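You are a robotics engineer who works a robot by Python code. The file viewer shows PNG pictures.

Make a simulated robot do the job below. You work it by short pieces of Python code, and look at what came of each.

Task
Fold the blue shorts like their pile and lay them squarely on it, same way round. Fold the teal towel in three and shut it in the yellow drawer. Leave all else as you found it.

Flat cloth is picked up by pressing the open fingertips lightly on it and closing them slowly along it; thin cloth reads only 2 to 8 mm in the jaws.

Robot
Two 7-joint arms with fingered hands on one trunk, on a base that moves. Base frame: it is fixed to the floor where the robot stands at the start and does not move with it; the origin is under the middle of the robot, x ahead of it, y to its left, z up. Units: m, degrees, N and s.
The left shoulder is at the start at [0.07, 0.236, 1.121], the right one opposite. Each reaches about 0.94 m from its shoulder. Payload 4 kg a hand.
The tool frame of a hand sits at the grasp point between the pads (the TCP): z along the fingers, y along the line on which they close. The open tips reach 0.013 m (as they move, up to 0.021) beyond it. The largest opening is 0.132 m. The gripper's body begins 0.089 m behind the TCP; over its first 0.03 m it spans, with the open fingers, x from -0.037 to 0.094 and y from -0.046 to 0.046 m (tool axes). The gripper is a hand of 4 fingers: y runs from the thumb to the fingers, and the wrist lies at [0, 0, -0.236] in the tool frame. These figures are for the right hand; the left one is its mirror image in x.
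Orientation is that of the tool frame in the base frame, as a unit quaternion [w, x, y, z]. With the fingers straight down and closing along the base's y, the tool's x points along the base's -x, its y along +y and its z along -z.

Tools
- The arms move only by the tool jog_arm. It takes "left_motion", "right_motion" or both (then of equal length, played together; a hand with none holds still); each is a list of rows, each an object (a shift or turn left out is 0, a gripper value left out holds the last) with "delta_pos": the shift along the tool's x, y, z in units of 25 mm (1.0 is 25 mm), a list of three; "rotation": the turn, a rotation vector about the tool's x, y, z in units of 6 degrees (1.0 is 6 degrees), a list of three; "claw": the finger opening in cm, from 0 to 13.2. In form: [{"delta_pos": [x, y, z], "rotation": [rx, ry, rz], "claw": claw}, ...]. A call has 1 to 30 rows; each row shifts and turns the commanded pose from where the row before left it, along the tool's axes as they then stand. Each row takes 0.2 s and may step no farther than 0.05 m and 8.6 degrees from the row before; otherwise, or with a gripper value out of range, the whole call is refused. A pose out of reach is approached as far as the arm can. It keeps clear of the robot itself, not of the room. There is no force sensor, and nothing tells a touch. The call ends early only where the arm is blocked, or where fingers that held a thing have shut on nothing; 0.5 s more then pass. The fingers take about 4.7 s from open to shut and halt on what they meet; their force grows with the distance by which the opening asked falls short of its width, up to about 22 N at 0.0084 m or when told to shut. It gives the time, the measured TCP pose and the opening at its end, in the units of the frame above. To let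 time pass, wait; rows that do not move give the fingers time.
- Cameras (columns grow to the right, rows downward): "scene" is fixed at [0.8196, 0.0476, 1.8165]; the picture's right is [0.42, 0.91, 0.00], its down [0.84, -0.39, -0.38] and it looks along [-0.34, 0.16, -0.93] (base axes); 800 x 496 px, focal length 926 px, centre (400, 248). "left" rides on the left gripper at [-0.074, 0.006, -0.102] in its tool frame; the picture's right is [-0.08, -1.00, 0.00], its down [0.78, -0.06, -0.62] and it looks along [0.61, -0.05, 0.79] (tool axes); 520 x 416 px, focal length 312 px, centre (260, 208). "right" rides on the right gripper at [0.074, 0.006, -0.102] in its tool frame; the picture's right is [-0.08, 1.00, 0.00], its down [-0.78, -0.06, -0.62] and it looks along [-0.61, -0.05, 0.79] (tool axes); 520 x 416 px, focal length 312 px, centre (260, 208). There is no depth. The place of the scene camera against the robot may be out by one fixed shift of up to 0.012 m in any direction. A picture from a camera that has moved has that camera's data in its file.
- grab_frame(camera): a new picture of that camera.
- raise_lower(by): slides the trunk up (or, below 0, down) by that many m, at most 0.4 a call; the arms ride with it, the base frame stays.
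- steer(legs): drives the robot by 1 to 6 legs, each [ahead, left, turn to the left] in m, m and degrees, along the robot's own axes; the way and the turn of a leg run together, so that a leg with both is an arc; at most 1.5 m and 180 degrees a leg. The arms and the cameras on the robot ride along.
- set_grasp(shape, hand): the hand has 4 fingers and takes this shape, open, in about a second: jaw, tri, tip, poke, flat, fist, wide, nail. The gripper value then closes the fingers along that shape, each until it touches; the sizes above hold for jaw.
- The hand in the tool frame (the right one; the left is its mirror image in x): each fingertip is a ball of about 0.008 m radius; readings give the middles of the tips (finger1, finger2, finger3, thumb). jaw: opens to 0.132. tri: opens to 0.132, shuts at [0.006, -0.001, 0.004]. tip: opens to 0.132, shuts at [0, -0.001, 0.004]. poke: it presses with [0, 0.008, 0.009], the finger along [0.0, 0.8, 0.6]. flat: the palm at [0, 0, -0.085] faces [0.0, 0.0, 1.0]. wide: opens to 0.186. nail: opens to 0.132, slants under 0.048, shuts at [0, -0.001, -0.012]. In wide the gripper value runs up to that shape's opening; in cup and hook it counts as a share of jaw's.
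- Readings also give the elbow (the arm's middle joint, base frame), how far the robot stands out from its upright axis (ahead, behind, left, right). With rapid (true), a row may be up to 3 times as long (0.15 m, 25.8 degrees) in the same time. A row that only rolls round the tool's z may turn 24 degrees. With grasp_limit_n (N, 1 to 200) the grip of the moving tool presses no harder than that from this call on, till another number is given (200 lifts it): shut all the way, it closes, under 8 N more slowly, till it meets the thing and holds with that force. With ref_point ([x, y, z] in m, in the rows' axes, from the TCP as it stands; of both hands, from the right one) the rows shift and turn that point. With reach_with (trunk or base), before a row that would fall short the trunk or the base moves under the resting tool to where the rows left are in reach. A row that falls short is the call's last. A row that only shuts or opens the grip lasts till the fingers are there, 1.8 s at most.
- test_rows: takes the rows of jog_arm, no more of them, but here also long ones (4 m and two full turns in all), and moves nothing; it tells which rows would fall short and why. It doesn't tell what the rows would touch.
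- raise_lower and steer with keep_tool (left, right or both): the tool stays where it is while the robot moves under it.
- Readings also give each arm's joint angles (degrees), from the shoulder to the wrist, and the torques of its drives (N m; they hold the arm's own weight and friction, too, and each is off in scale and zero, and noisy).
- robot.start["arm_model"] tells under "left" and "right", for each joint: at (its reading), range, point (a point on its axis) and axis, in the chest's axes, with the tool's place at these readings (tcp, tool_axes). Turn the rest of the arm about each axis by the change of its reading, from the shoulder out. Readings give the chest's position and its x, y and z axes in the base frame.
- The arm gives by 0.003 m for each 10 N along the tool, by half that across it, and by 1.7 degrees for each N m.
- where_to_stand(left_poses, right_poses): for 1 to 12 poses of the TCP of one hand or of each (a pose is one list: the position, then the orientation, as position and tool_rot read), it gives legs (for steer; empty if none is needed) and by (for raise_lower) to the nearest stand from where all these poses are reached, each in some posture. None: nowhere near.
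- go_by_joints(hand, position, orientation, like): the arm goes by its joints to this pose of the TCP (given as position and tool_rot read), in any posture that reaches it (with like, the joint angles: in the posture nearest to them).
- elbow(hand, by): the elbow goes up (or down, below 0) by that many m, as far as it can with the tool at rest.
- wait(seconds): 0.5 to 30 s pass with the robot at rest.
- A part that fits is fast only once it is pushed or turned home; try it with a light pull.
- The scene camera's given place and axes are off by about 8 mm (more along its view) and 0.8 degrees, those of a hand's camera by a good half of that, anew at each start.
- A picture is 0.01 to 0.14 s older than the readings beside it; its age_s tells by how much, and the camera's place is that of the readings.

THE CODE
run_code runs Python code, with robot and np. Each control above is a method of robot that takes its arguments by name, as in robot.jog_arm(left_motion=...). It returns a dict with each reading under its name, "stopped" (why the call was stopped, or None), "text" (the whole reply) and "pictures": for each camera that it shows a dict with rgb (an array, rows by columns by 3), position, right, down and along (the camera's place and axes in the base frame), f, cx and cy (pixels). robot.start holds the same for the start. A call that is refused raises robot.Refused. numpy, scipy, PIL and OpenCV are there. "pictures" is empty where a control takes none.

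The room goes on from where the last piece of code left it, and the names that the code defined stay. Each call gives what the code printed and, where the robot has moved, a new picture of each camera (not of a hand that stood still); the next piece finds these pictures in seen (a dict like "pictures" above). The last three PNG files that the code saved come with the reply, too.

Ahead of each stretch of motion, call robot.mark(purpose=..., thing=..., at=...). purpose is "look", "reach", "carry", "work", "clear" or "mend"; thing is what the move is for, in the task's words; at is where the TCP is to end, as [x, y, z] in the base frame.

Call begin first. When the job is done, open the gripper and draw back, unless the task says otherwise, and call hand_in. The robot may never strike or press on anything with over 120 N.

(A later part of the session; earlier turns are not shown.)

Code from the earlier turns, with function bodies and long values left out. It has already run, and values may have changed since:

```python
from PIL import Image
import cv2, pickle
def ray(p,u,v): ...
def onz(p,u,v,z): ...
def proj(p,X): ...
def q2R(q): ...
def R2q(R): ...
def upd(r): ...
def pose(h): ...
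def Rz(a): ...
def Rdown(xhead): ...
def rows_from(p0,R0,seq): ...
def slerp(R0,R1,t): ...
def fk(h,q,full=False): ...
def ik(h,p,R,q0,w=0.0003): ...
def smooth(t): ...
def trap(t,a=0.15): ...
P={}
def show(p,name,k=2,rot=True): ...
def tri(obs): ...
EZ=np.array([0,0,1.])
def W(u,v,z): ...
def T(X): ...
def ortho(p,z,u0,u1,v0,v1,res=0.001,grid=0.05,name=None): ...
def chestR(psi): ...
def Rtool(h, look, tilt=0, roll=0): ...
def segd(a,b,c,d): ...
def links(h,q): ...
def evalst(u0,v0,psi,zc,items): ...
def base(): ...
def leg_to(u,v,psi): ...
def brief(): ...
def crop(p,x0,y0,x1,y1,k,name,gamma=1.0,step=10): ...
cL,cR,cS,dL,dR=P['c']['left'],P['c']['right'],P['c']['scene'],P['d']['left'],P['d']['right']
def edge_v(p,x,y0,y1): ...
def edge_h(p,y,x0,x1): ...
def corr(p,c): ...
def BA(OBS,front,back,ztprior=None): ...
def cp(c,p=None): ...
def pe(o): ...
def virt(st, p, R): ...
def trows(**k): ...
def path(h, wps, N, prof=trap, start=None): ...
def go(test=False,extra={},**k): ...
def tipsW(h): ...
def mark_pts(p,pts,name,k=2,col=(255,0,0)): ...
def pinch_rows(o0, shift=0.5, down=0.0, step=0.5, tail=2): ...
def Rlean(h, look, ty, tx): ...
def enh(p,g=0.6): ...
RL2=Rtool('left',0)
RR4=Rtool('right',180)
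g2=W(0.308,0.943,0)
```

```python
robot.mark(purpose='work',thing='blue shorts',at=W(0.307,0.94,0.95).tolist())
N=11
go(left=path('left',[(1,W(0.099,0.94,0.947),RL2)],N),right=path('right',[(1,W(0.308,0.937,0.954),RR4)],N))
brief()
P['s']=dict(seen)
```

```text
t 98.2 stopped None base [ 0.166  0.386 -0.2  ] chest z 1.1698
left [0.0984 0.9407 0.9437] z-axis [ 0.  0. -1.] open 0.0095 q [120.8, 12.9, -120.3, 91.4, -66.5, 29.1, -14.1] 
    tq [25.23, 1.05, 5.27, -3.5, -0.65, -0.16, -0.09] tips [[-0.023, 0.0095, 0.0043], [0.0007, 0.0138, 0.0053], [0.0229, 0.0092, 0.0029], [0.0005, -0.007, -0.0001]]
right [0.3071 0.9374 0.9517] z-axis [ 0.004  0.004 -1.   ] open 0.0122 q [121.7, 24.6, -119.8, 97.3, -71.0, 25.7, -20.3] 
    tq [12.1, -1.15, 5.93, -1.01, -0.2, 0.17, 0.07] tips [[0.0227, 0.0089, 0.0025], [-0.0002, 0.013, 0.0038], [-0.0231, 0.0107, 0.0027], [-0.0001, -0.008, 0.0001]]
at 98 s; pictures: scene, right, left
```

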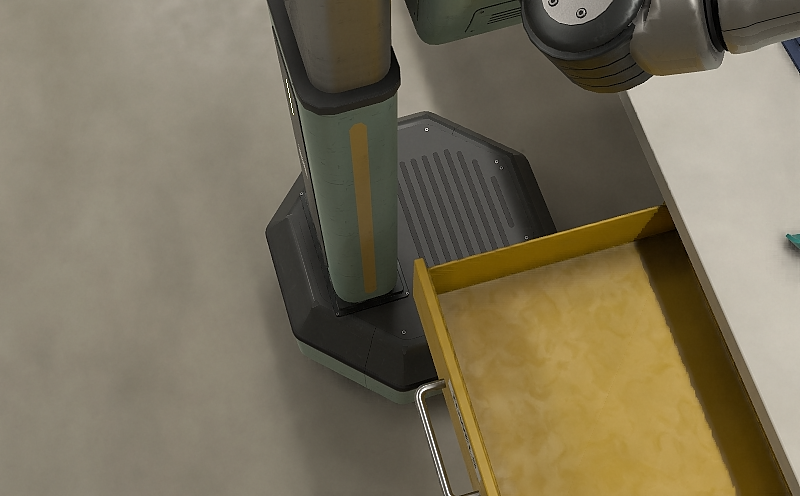

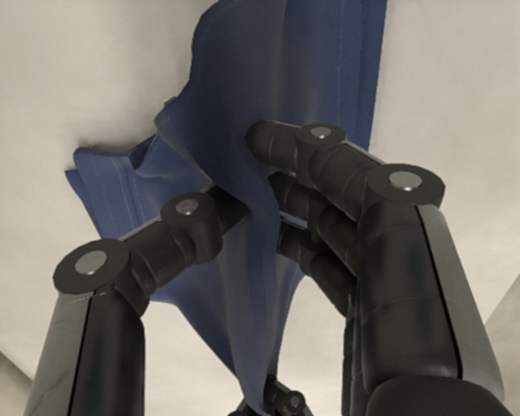

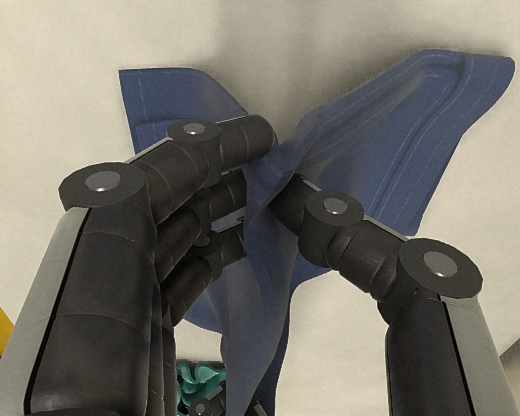

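```python
robot.mark(purpose='carry',thing='blue shorts',at=W(0.308,1.0,1.135).tolist())
N=13
go(left=path('left',[(0.6,W(0.0985,0.95,1.07),Rlean('left',0,0,6)),(1,W(0.098,1.003,1.128),Rlean('left',0,0,20))],N),
   right=path('right',[(0.6,W(0.308,0.947,1.077),Rlean('right',180,0,6)),(1,W(0.309,1.0,1.135),Rlean('right',180,0,20))],N))
brief()
P['t']=dict(seen)
```

```text
t 101.5 stopped None base [ 0.166  0.386 -0.2  ] chest z 1.1706
left [0.0984 1.0031 1.1284] z-axis [ 0.003  0.342 -0.94 ] open 0.0092 q [139.5, 12.0, -120.3, 87.1, -67.5, 29.8, -17.0] 
    tq [22.63, 2.29, 4.33, -4.84, -0.57, -0.79, -0.09] tips [[-0.0231, 0.0079, 0.0023], [-0.0001, 0.0133, 0.0051], [0.0229, 0.0092, 0.0029], [-0.0008, -0.0081, 0.0016]]
right [0.3088 0.9998 1.136 ] z-axis [ 0.002  0.342 -0.94 ] open 0.0085 q [142.3, 22.1, -122.9, 92.6, -69.2, 28.5, -22.8] 
    tq [11.48, -0.64, 4.53, -3.06, -0.24, -0.29, 0.13] tips [[0.0238, 0.0078, 0.0039], [0.0006, 0.0138, 0.0053], [-0.0233, 0.0093, 0.0038], [-0.0004, -0.0088, 0.0012]]
at 102 s; pictures: scene, right, left
```

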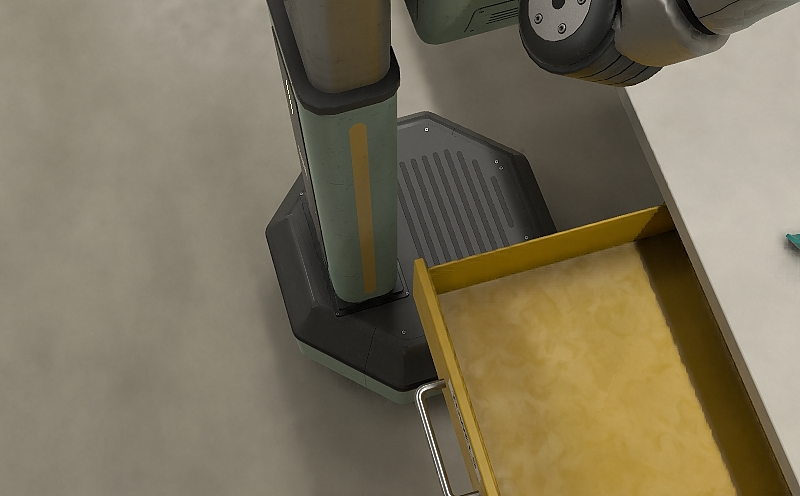

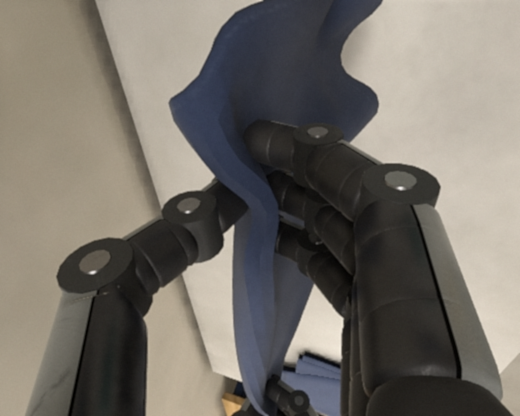

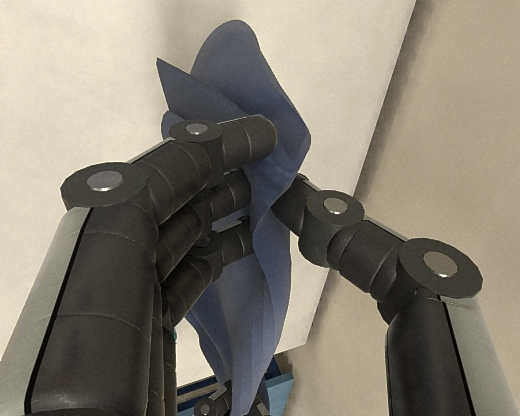

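```python
robot.mark(purpose='carry',thing='blue shorts',at=W(-0.47,0.90,1.135).tolist())
upd(robot.steer(legs=[leg_to(-0.67,0.295,4.4)]))
brief()
```

```text
t 106.4 stopped None base [-0.664  0.298  5.7  ] chest z 1.1708
left [-0.6681  0.924   1.128 ] z-axis [ 0.035  0.339 -0.94 ] open 0.007 q [139.5, 12.0, -120.2, 87.2, -67.5, 29.8, -16.9] 
    tq [23.74, 2.17, 3.89, -4.61, -0.95, -0.84, -0.07] tips [[-0.0232, 0.0083, 0.0039], [0.0001, 0.0138, 0.0065], [0.0229, 0.0092, 0.0029], [0.0009, -0.0069, 0.0006]]
right [-0.4583  0.9008  1.1353] z-axis [ 0.034  0.34  -0.94 ] open 0.0074 q [142.2, 22.1, -123.0, 92.5, -69.2, 28.5, -22.8] 
    tq [11.35, -0.44, 4.69, -2.91, -0.2, -0.23, 0.11] tips [[0.0238, 0.0078, 0.0039], [0.0006, 0.0138, 0.0053], [-0.0233, 0.0093, 0.0038], [-0.0004, -0.0088, 0.0012]]
at 106 s; pictures: scene, right, left
```

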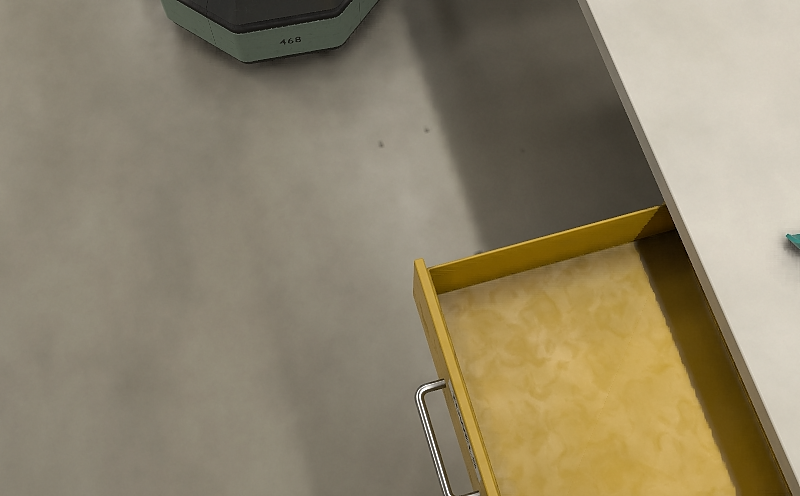

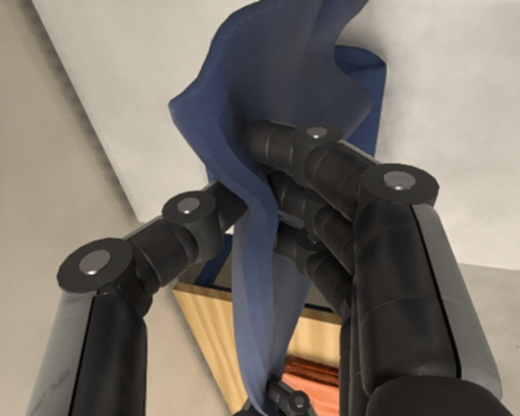

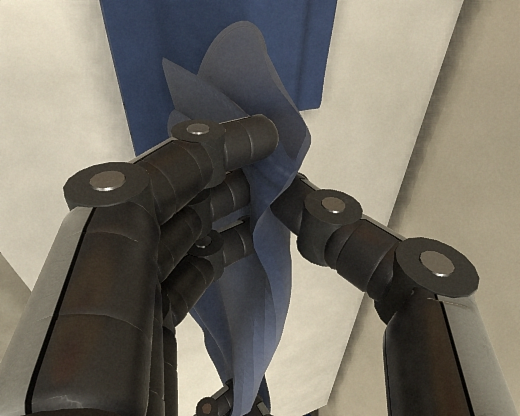

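```python
P['u']=dict(seen)
print('pWR',T(onz(cp('left'),321,107,0.826)),'near edge',T(onz(cp('left'),99,1,0.822)),T(onz(cp('left'),133,155,0.822)),'R corner',T(onz(cp('right'),386,66,0.82)))
a=np.radians(4.4);e1=W(np.cos(a),-np.sin(a),0);e2=W(np.sin(a),np.cos(a),0);O=W(-0.767,0.873,0)
def Rp(h,tx): return Rz(-4.4)@Rlean(h,0 if h=='left' else 180,0,tx)
def pp(h,d,z): return O+(0.026 if h=='left' else 0.237)*e1+d*e2+EZ*(z-(0.007 if h=='left' else 0))
def both(wps,N,prof=trap,starts=None):
    return {h:path(h,[(w[0],pp(h,w[1],w[2]),Rp(h,w[3]))+tuple(w[4:]) for w in wps],N,prof,start=(starts[h] if starts else None)) for h in('left','right')}
A=both([(1,0.285,1.115,48)],12)
B=both([(0.3,0.22,1.03,46),(0.8,0.07,0.885,42),(1,0.02,0.862,40)],18,starts={h:A[h][-1][:2] for h in A})
go(test=True,left=A['left']+B['left'],right=A['right']+B['right'])
```

```text
pWR [-0.5548  1.1268  0.826 ] near edge [-0.7067  0.8682  0.822 ] [-0.537   0.8513  0.822 ] R corner [-0.4872  0.8602  0.82  ]
TEST: every row is in reach
at 108 s; pictures: scene
```

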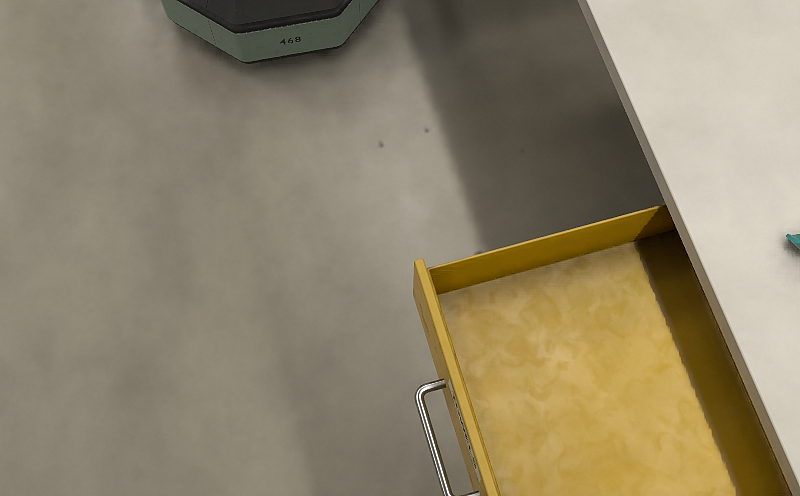

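```python
A=both([(1,0.325,1.11,55)],13)
B=both([(0.2,0.295,1.035,53),(0.42,0.22,1.0,50),(0.85,0.07,0.892,43),(1,0.022,0.862,40)],22,starts={h:A[h][-1][:2] for h in A})
robot.mark(purpose='carry',thing='blue shorts',at=pp('right',0.022,0.862).tolist())
if go(left=A['left'],right=A['right']):
    P['v']=robot.grab_frame(camera='right')['pictures']
    Image.fromarray(P['v']['right']['rgb']).save('a.png')
    go(left=B['left'],right=B['right'])
brief()
```

```text
t 117.4 stopped None base [-0.665  0.298  5.7  ] chest z 1.171
left [-0.7387  0.8933  0.8543] z-axis [ 0.044  0.646 -0.762] open 0.0049 q [109.8, 25.1, -126.4, 120.1, -58.7, -38.2, 1.5] 
    tq [22.71, 0.9, 4.6, -0.63, -1.47, -0.7, -0.11] tips [[-0.023, 0.005, 0.0033], [0.0001, 0.0138, 0.0065], [0.0226, 0.008, 0.0043], [0.0009, -0.0069, 0.0006]]
right [-0.5285  0.8778  0.8612] z-axis [ 0.049  0.649 -0.759] open 0.0034 q [109.6, 18.3, -124.0, 116.8, -60.1, -35.8, 4.0] 
    tq [11.31, 0.26, 4.14, 1.13, -1.2, 0.13, 0.06] tips [[0.0223, 0.0048, 0.0027], [-0.0001, 0.0122, 0.0062], [-0.0232, 0.0071, 0.003], [-0.0001, -0.0079, 0.002]]
at 117 s; pictures: scene, right, left, a.png
```

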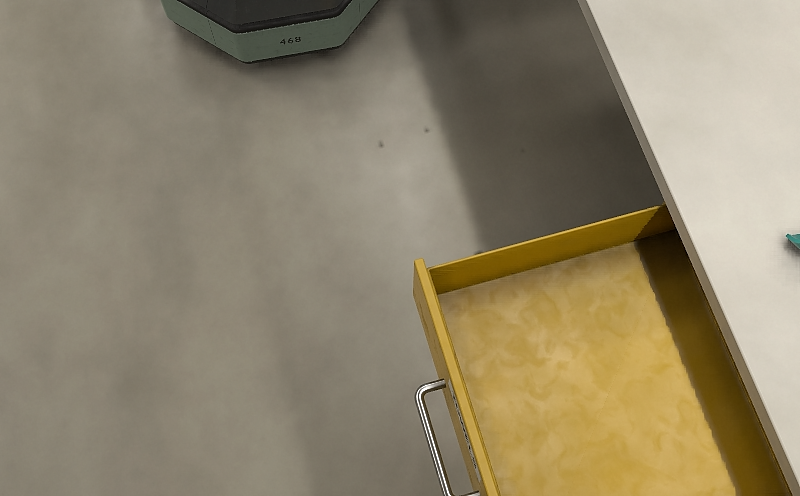

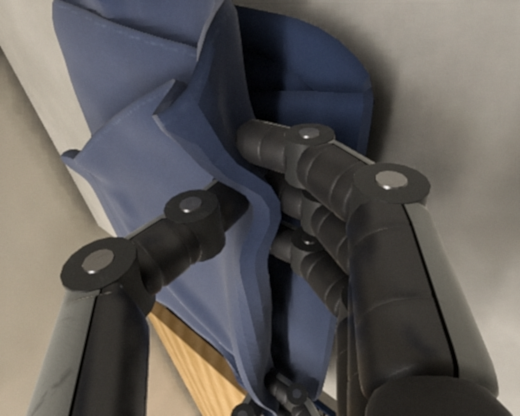

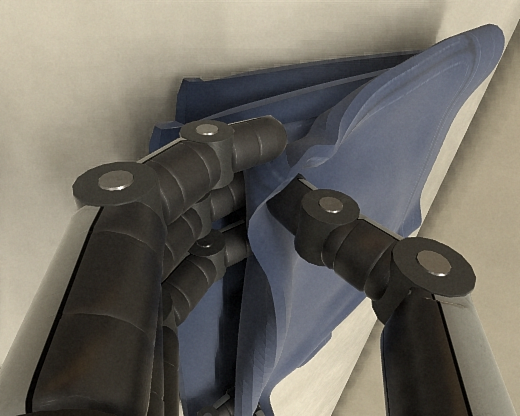

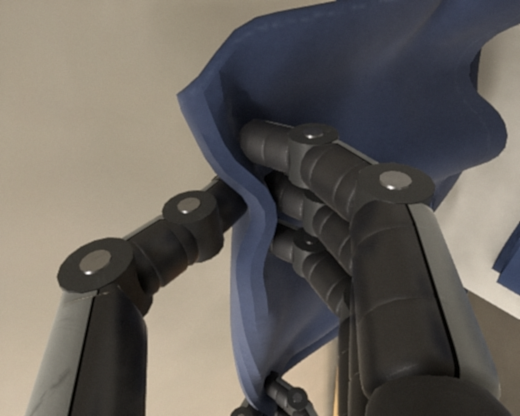

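```python
P['w']=dict(seen)
def outline(im,u0,v1,res,pts,col=(0,255,0)):
    q=np.array([[(p[0]-u0)/res,(v1-p[1])/res] for p in pts]).astype(np.int32); cv2.polylines(im,[q],True,col,1); return im
PILE=[(-0.767,0.873),(-0.747,1.14),(-0.559,1.126),(-0.562,1.087),(-0.542,1.048),(-0.468,1.044),(-0.452,1.03),(-0.477,0.875),(-0.493,0.85)]
for h,n in(('left','a.png'),('right','b.png')):
    im=ortho(enh(cp(h)),0.835,-0.87,-0.37,0.78,1.25,res=0.0005); Image.fromarray(outline(im,-0.87,1.25,0.0005,PILE)).save(n)
```

```text
at 117 s; pictures: a.png, b.png
```

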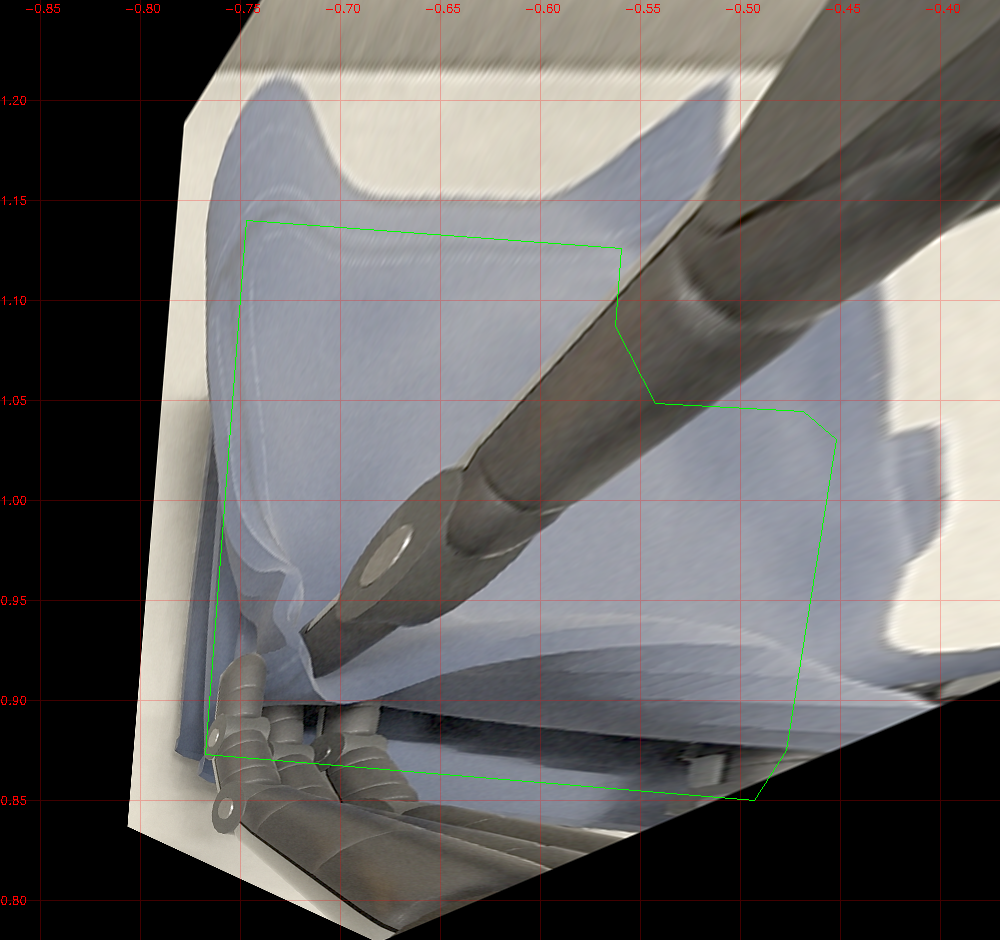

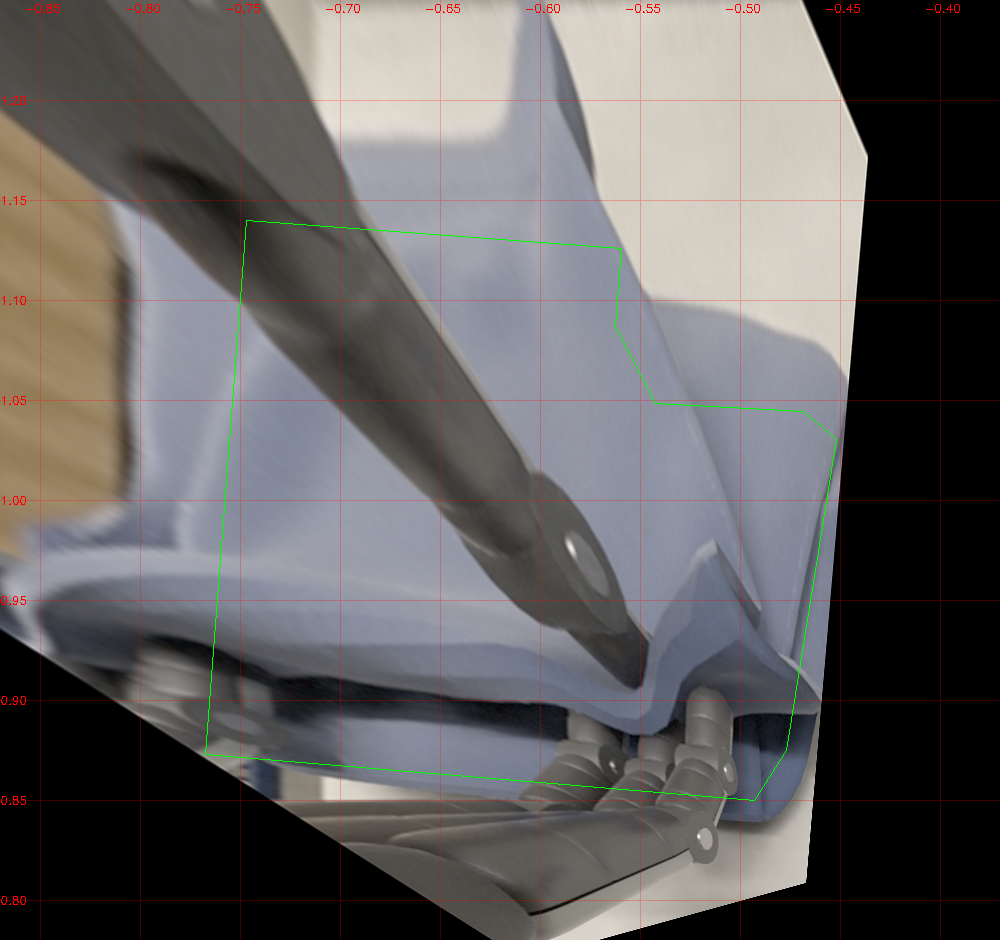

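```python
robot.mark(purpose='carry',thing='blue shorts',at=pp('right',0.004,0.856).tolist())
go(left=path('left',[(1,pp('left',0.008,0.857),Rp('left',43))],4,smooth),right=path('right',[(1,pp('right',0.004,0.856),Rp('right',43))],4,smooth))
robot.mark(purpose='clear',thing='blue shorts',at=pp('right',-0.08,0.95).tolist())
seqs={}
for h in('left','right'):
    p,R=pose(h)
    s1=path(h,[(1,p-R[:,1]*0.010-e2*0.004,R,(0.6,3.4))],7,lambda t:t)
    p1=s1[-1][0]
    s2=path(h,[(0.4,p1-e2*0.04+EZ*0.018,R,6.0),(1,p1-e2*0.10+EZ*0.13,Rp(h,20),6.0)],10,start=(p1,R))
    seqs[h]=s1+s2
go(**seqs)
brief()
```

```text
t 122.9 stopped None base [-0.665  0.298  5.7  ] chest z 1.1709
left [-0.7476  0.7833  0.987 ] z-axis [ 0.025  0.338 -0.941] open 0.0592 q [131.2, 31.6, -113.1, 131.3, -70.0, 6.1, 7.9] 
    tq [18.11, -1.54, 5.68, -2.85, -0.3, -0.34, -0.13] tips [[-0.0233, 0.0386, 0.0048], [0.0, 0.0379, 0.005], [0.023, 0.0378, 0.0056], [-0.0001, -0.0403, 0.0042]]
right [-0.537   0.763   0.9925] z-axis [ 0.026  0.336 -0.942] open 0.0587 q [130.4, 24.6, -110.3, 127.8, -69.3, 7.8, 10.9] 
    tq [8.93, -1.22, 5.65, -0.7, 0.06, 0.04, 0.11] tips [[0.0226, 0.0373, 0.0051], [-0.0001, 0.0368, 0.0054], [-0.0226, 0.0388, 0.0061], [-0.0001, -0.0385, 0.0042]]
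at 123 s; pictures: scene, right, left
```

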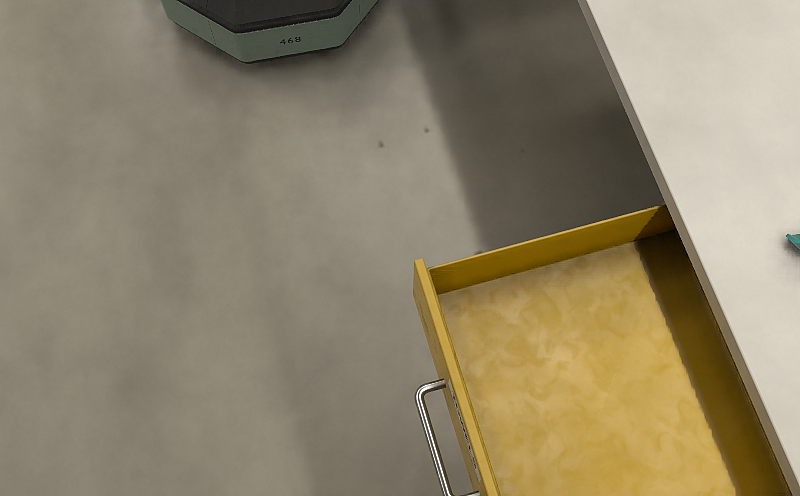

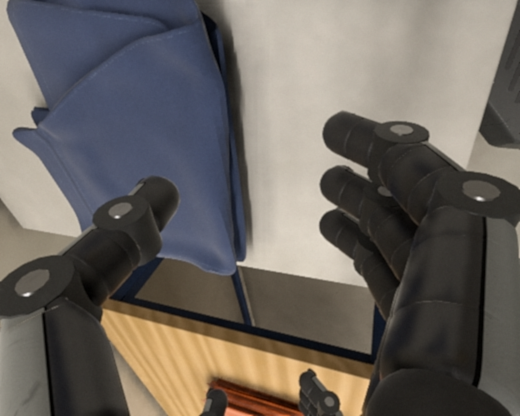

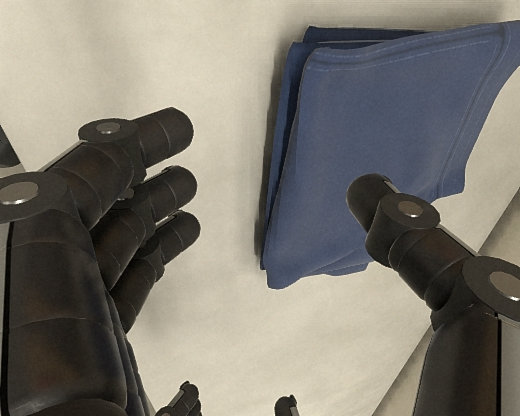

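```python
P['x']=dict(seen)
for h,n in(('left','a.png'),('right','b.png')):
    im=ortho(enh(cp(h)),0.842,-0.87,-0.37,0.78,1.25,res=0.0005); Image.fromarray(outline(im,-0.87,1.25,0.0005,PILE)).save(n)
xl,xr=cp('left'),cp('right')
for n,o in dict(waistR=[(xl,463,192),(xr,14,133)],foldL=[(xl,314,50),(xr,232,273)]).items():
    X,e=tri(o);print(n,T(X),e)
```

```text
waistR [-0.565   1.1212  0.858 ] [array([2.2, 0.8]), array([ 2.6, -0.7])]
foldL [-0.7619  0.8802  0.8501] [array([5.5, 0.8]), array([ 3.2, -0.6])]
at 123 s; pictures: a.png, b.png
```

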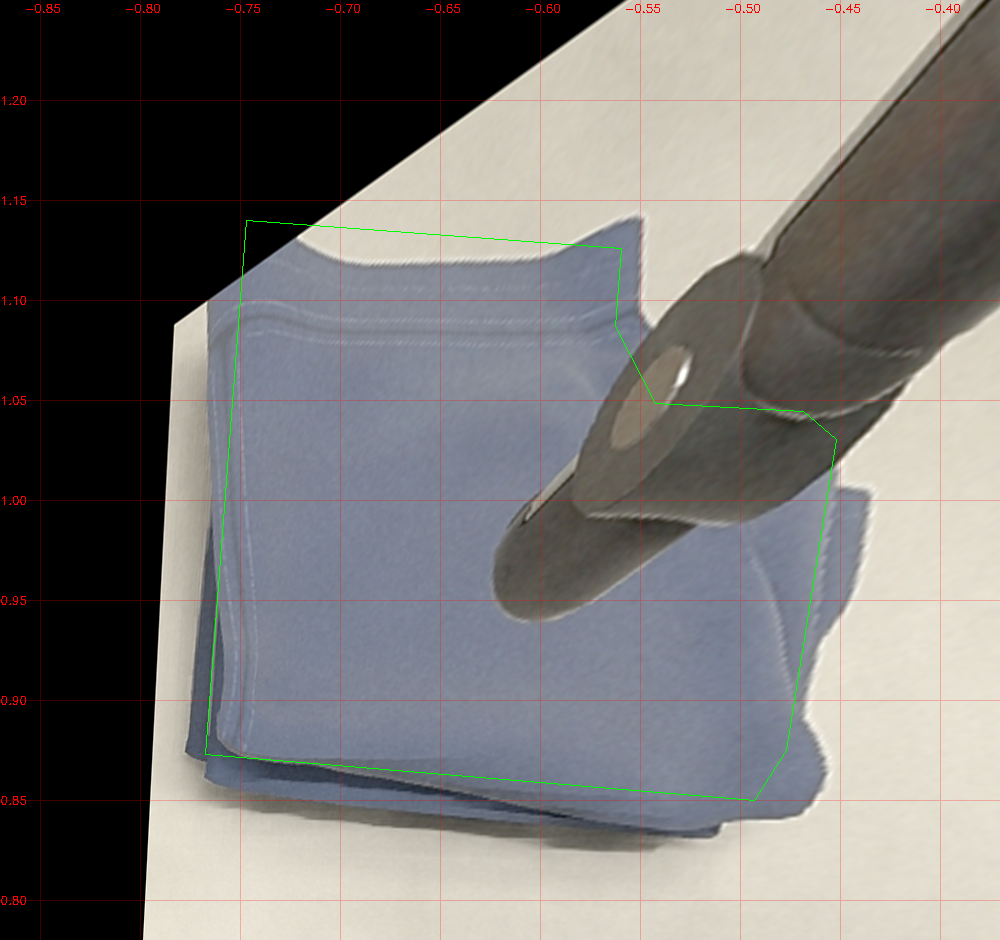

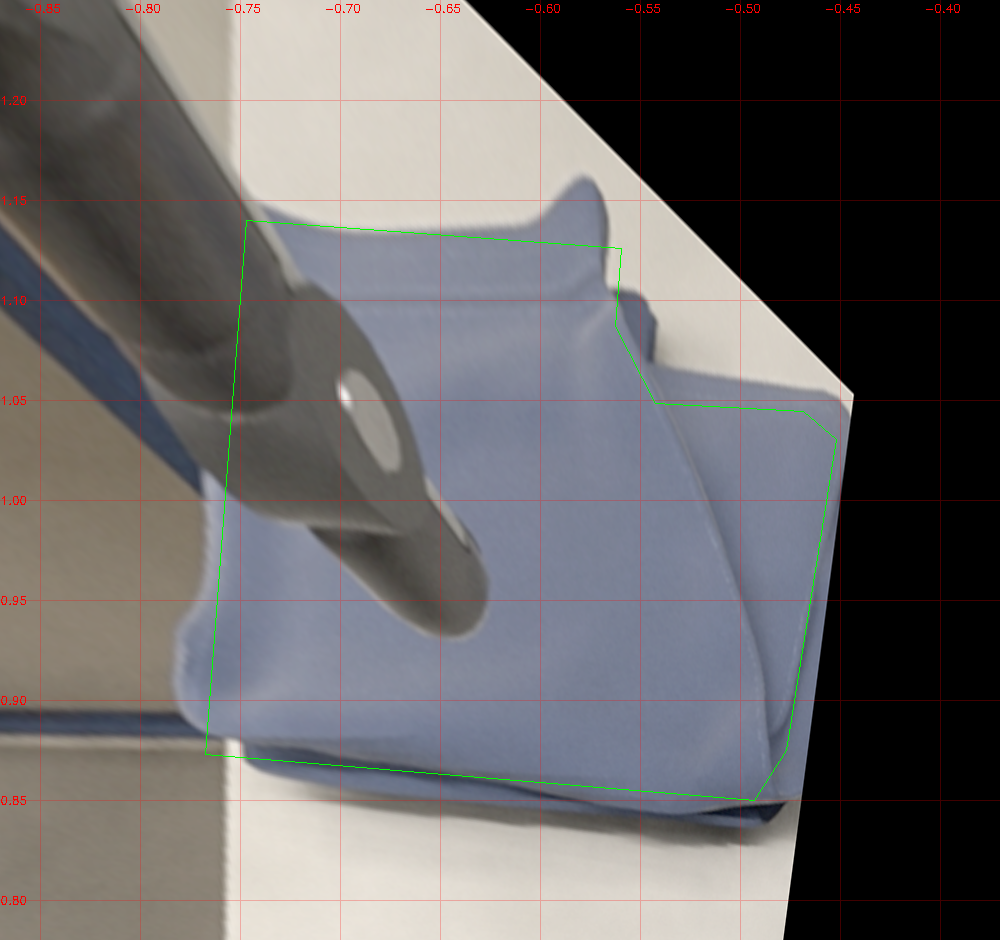

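```python
crop(P['e']['right'],110,280,230,395,9,'a.png',0.8)
crop(P['k']['left'],125,320,235,410,10,'b.png',0.6)
cS_=cp('scene',cS);aR=cp('right',P['a']['right']);cR_=cp('right',cR)
crop(P['a']['right'],335,30,520,300,4,'c.png',0.8)
```

```text
at 123 s; pictures: a.png, b.png, c.png
```

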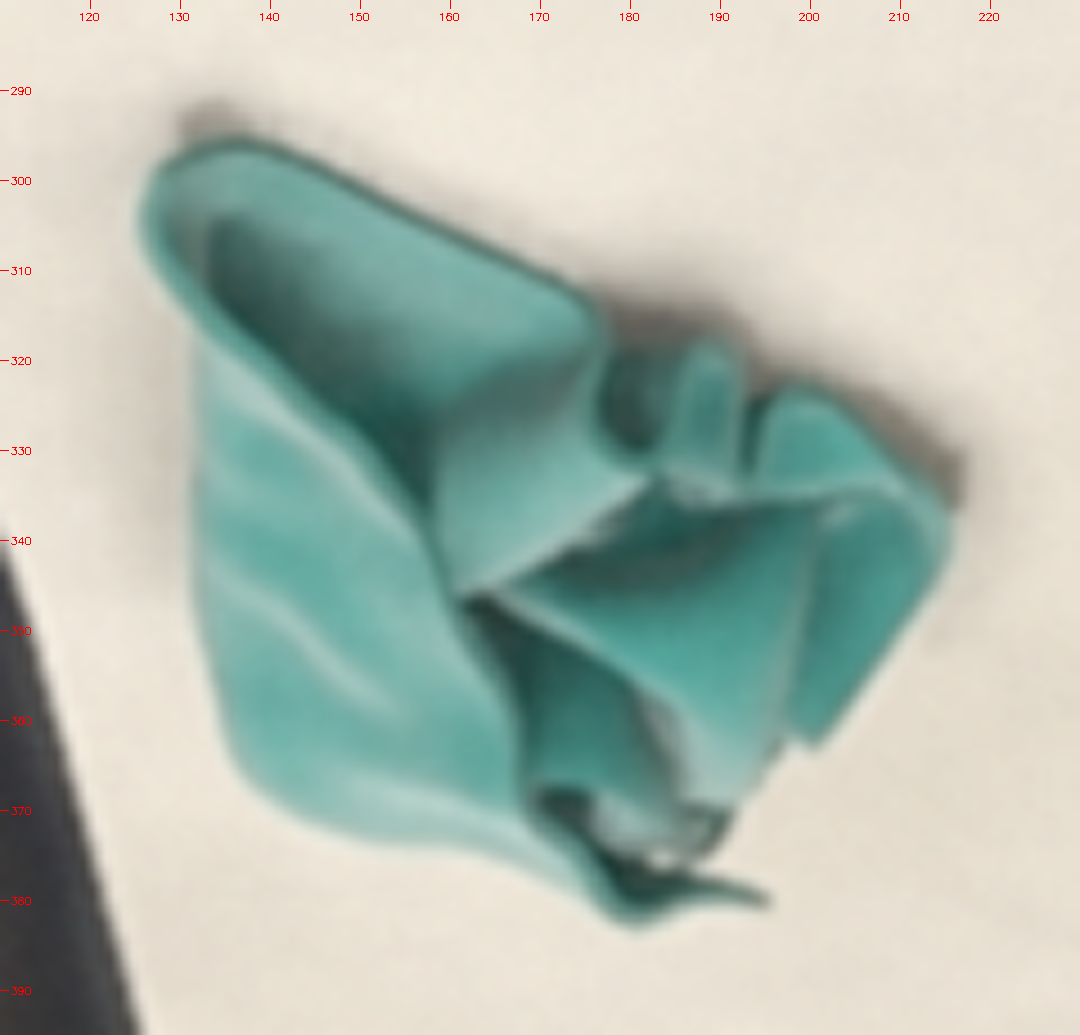

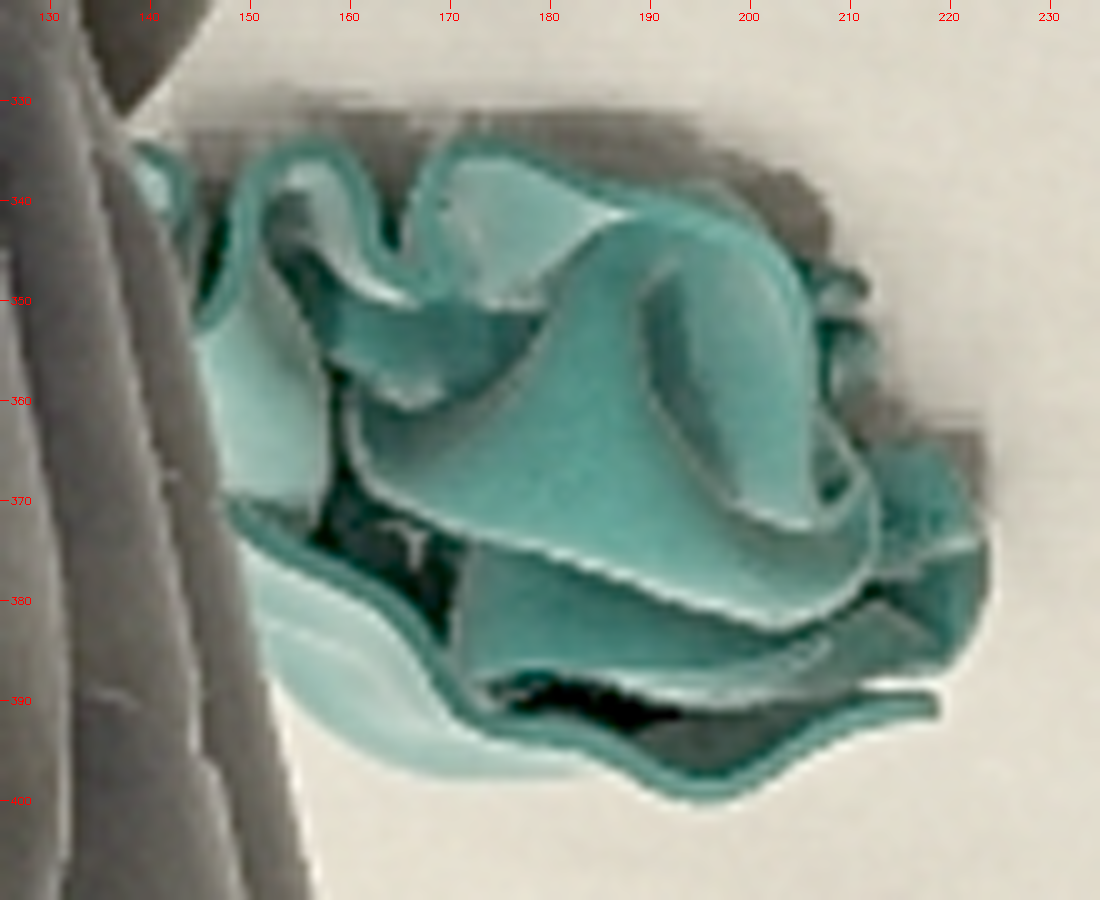

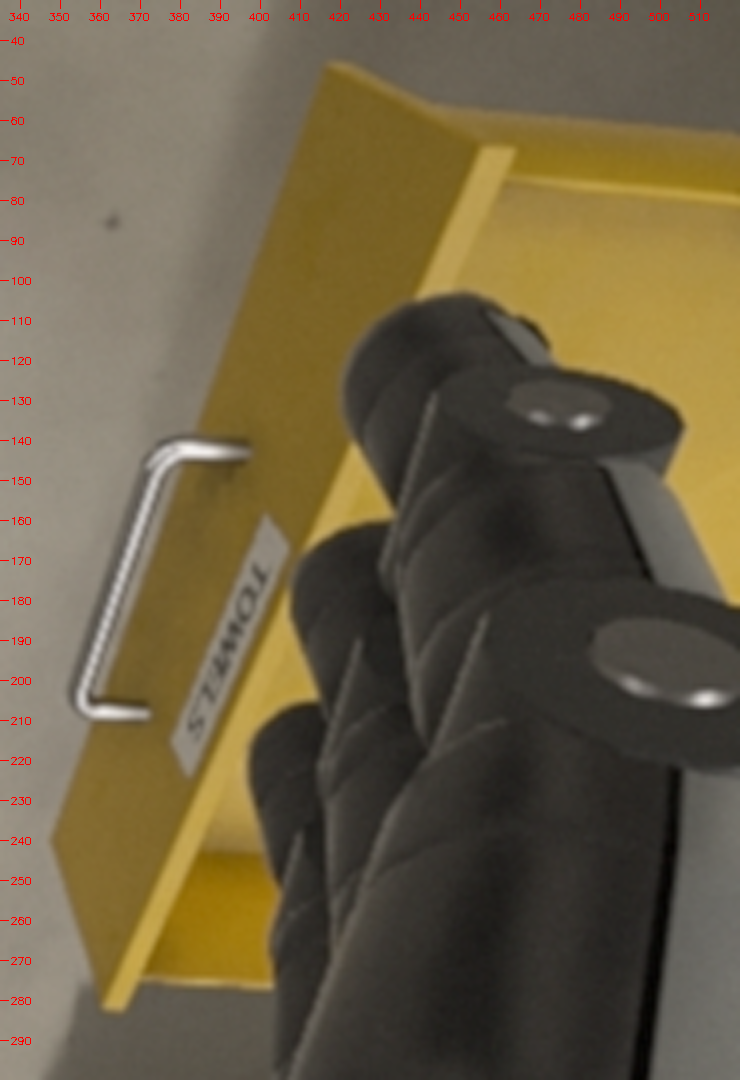

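```python
for n,o in dict(frontTL_out=[(cS_,415,260),(aR,456,66.5)],frontTL_in=[(cS_,424,258.5),(aR,463.5,67)],frontBL=[(cS_,413,296),(aR,417,46)],leg1=[(cS_,445,384),(aR,397,143)],leg2=[(cS_,479,494),(aR,372,208)],bend1=[(cS_,420,391),(aR,377,143.5)]).items():
    X,e=tri(o);print(n,T(X),e)
for z in(0.75,0.76,0.77): print(z,'frontTR',T(onz(aR,360.5,282,z)),'side R top',T(onz(aR,370,275,z-0.015)),'side L top',T(onz(cS_,432,268,z-0.015)),T(onz(cS_,662,206,z-0.015)))
for z in(0.62,0.64,0.66): print(z,'floor L',T(onz(cS_,439,294,z)),T(onz(cS_,634,241,z)),'floor R',T(onz(aR,386,243,z)))
eR_=cp('right',P['e']['right']);kL=cp('left',P['k']['left'])
for n,o in dict(cornerA=[(eR_,196,380),(kL,219,391),(cR_,94,281)],cornerB=[(eR_,200,363),(kL,206,372),(cR_,114,267)]).items():
    X,e=tri(o);print(n,T(X),e)
```

```text
frontTL_out [0.417  0.2954 0.7703] [array([-0.3,  0.5]), array([ 0.7, -0.3])]
frontTL_in [0.4175 0.3068 0.7675] [array([-0.3,  0.6]), array([ 0.8, -0.4])]
frontBL [0.4183 0.2949 0.6468] [array([ 0.6, -0.8]), array([-1. ,  0.4])]
leg1 [0.5562 0.2918 0.6986] [array([ 0.8, -0.9]), array([-0.9,  0.2])]
leg2 [0.6936 0.288  0.7007] [array([ 1. , -0.9]), array([-0.8,  0.1])]
bend1 [0.5569 0.2582 0.7023] [array([0.1, 0. ]), array([-0., -0.])]
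0.75 frontTR [0.8555 0.297  0.75  ] side R top [0.8492 0.3201 0.735 ] side L top [0.4201 0.3176 0.735 ] [0.428  0.6256 0.735 ]
0.76 frontTR [0.8433 0.2912 0.76  ] side R top [0.8376 0.314  0.745 ] side L top [0.4236 0.3161 0.745 ] [0.4315 0.6213 0.745 ]
0.77 frontTR [0.8312 0.2853 0.77  ] side R top [0.826  0.3078 0.755 ] side L top [0.4272 0.3146 0.755 ] [0.435 0.617 0.755]
0.62 floor L [0.4183 0.3316 0.62  ] [0.426  0.6163 0.62  ] floor R [0.8604 0.3966 0.62  ]
0.64 floor L [0.4248 0.3288 0.64  ] [0.4323 0.6087 0.64  ] floor R [0.8416 0.3841 0.64  ]
0.66 floor L [0.4312 0.3259 0.66  ] [0.4386 0.601  0.66  ] floor R [0.8227 0.3716 0.66  ]
cornerA [0.665  0.9556 0.8558] [array([-1.3,  1.8]), array([1.3, 0.9]), array([ 1.8, -1.9])]
cornerB [0.6141 0.9318 0.8394] [array([-0.5, -0.1]), array([0.3, 0.3]), array([ 0.4, -0. ])]
at 123 s; pictures: none, as the robot has not moved
```

```python
robot.mark(purpose='reach',thing='teal towel',at=W(0.63,0.75,0.99).tolist())
upd(robot.steer(legs=[leg_to(0.26,0.44,40)]))
brief()
```

```text
t 128.0 stopped None base [ 0.266  0.462 38.8  ] chest z 1.171
left [0.4601 0.9073 0.9867] z-axis [ 0.209  0.268 -0.94 ] open 0.0592 q [131.2, 31.7, -113.1, 131.5, -70.1, 5.9, 7.9] 
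    tq [17.18, -1.17, 5.29, -3.31, -0.05, -0.49, -0.14] tips [[-0.0233, 0.0386, 0.0048], [0.0, 0.0379, 0.005], [0.023, 0.0378, 0.0056], [-0.0001, -0.0403, 0.0042]]
right [0.6246 0.7738 0.9933] z-axis [ 0.209  0.266 -0.941] open 0.0587 q [130.5, 24.6, -110.2, 128.0, -69.4, 7.8, 11.1] 
    tq [8.55, -0.72, 5.17, -1.46, 0.03, 0.03, 0.01] tips [[0.0226, 0.0373, 0.0051], [-0.0001, 0.0368, 0.0054], [-0.0226, 0.0388, 0.0061], [-0.0001, -0.0385, 0.0042]]
at 128 s; pictures: scene, right, left
```

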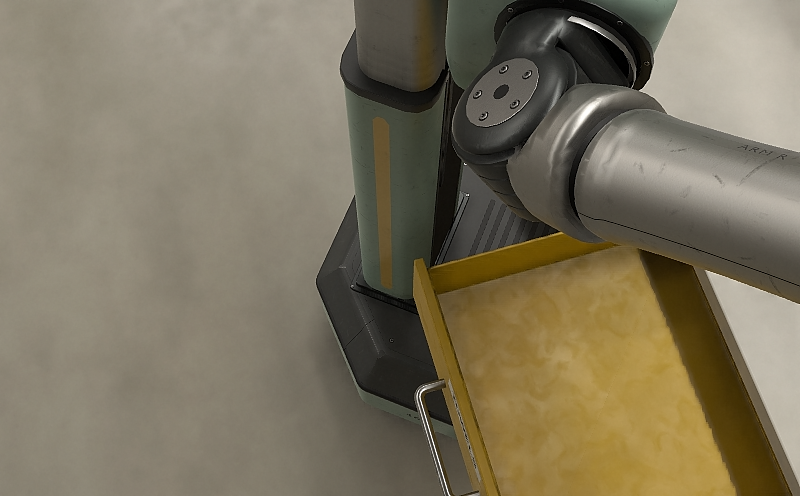

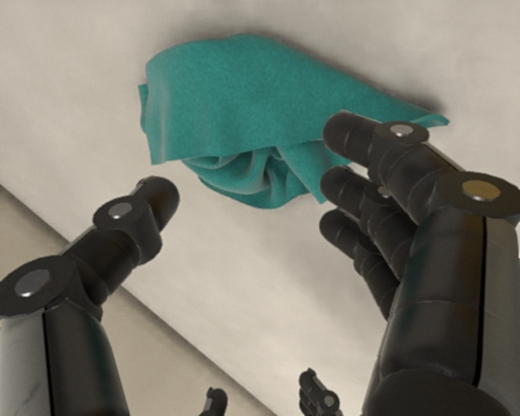

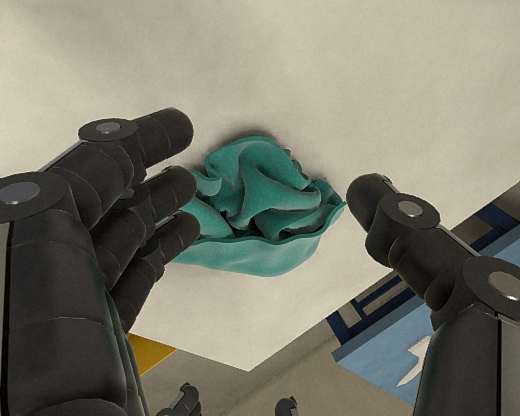

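```python
P['y']=dict(seen)
crop(seen['left'],160,120,360,290,7,'a.png',0.65)
crop(seen['right'],125,20,460,225,4,'b.png',0.8,20)
crop(P['i']['right'],195,305,335,405,8,'c.png',0.7)
```

```text
at 128 s; pictures: a.png, b.png, c.png
```

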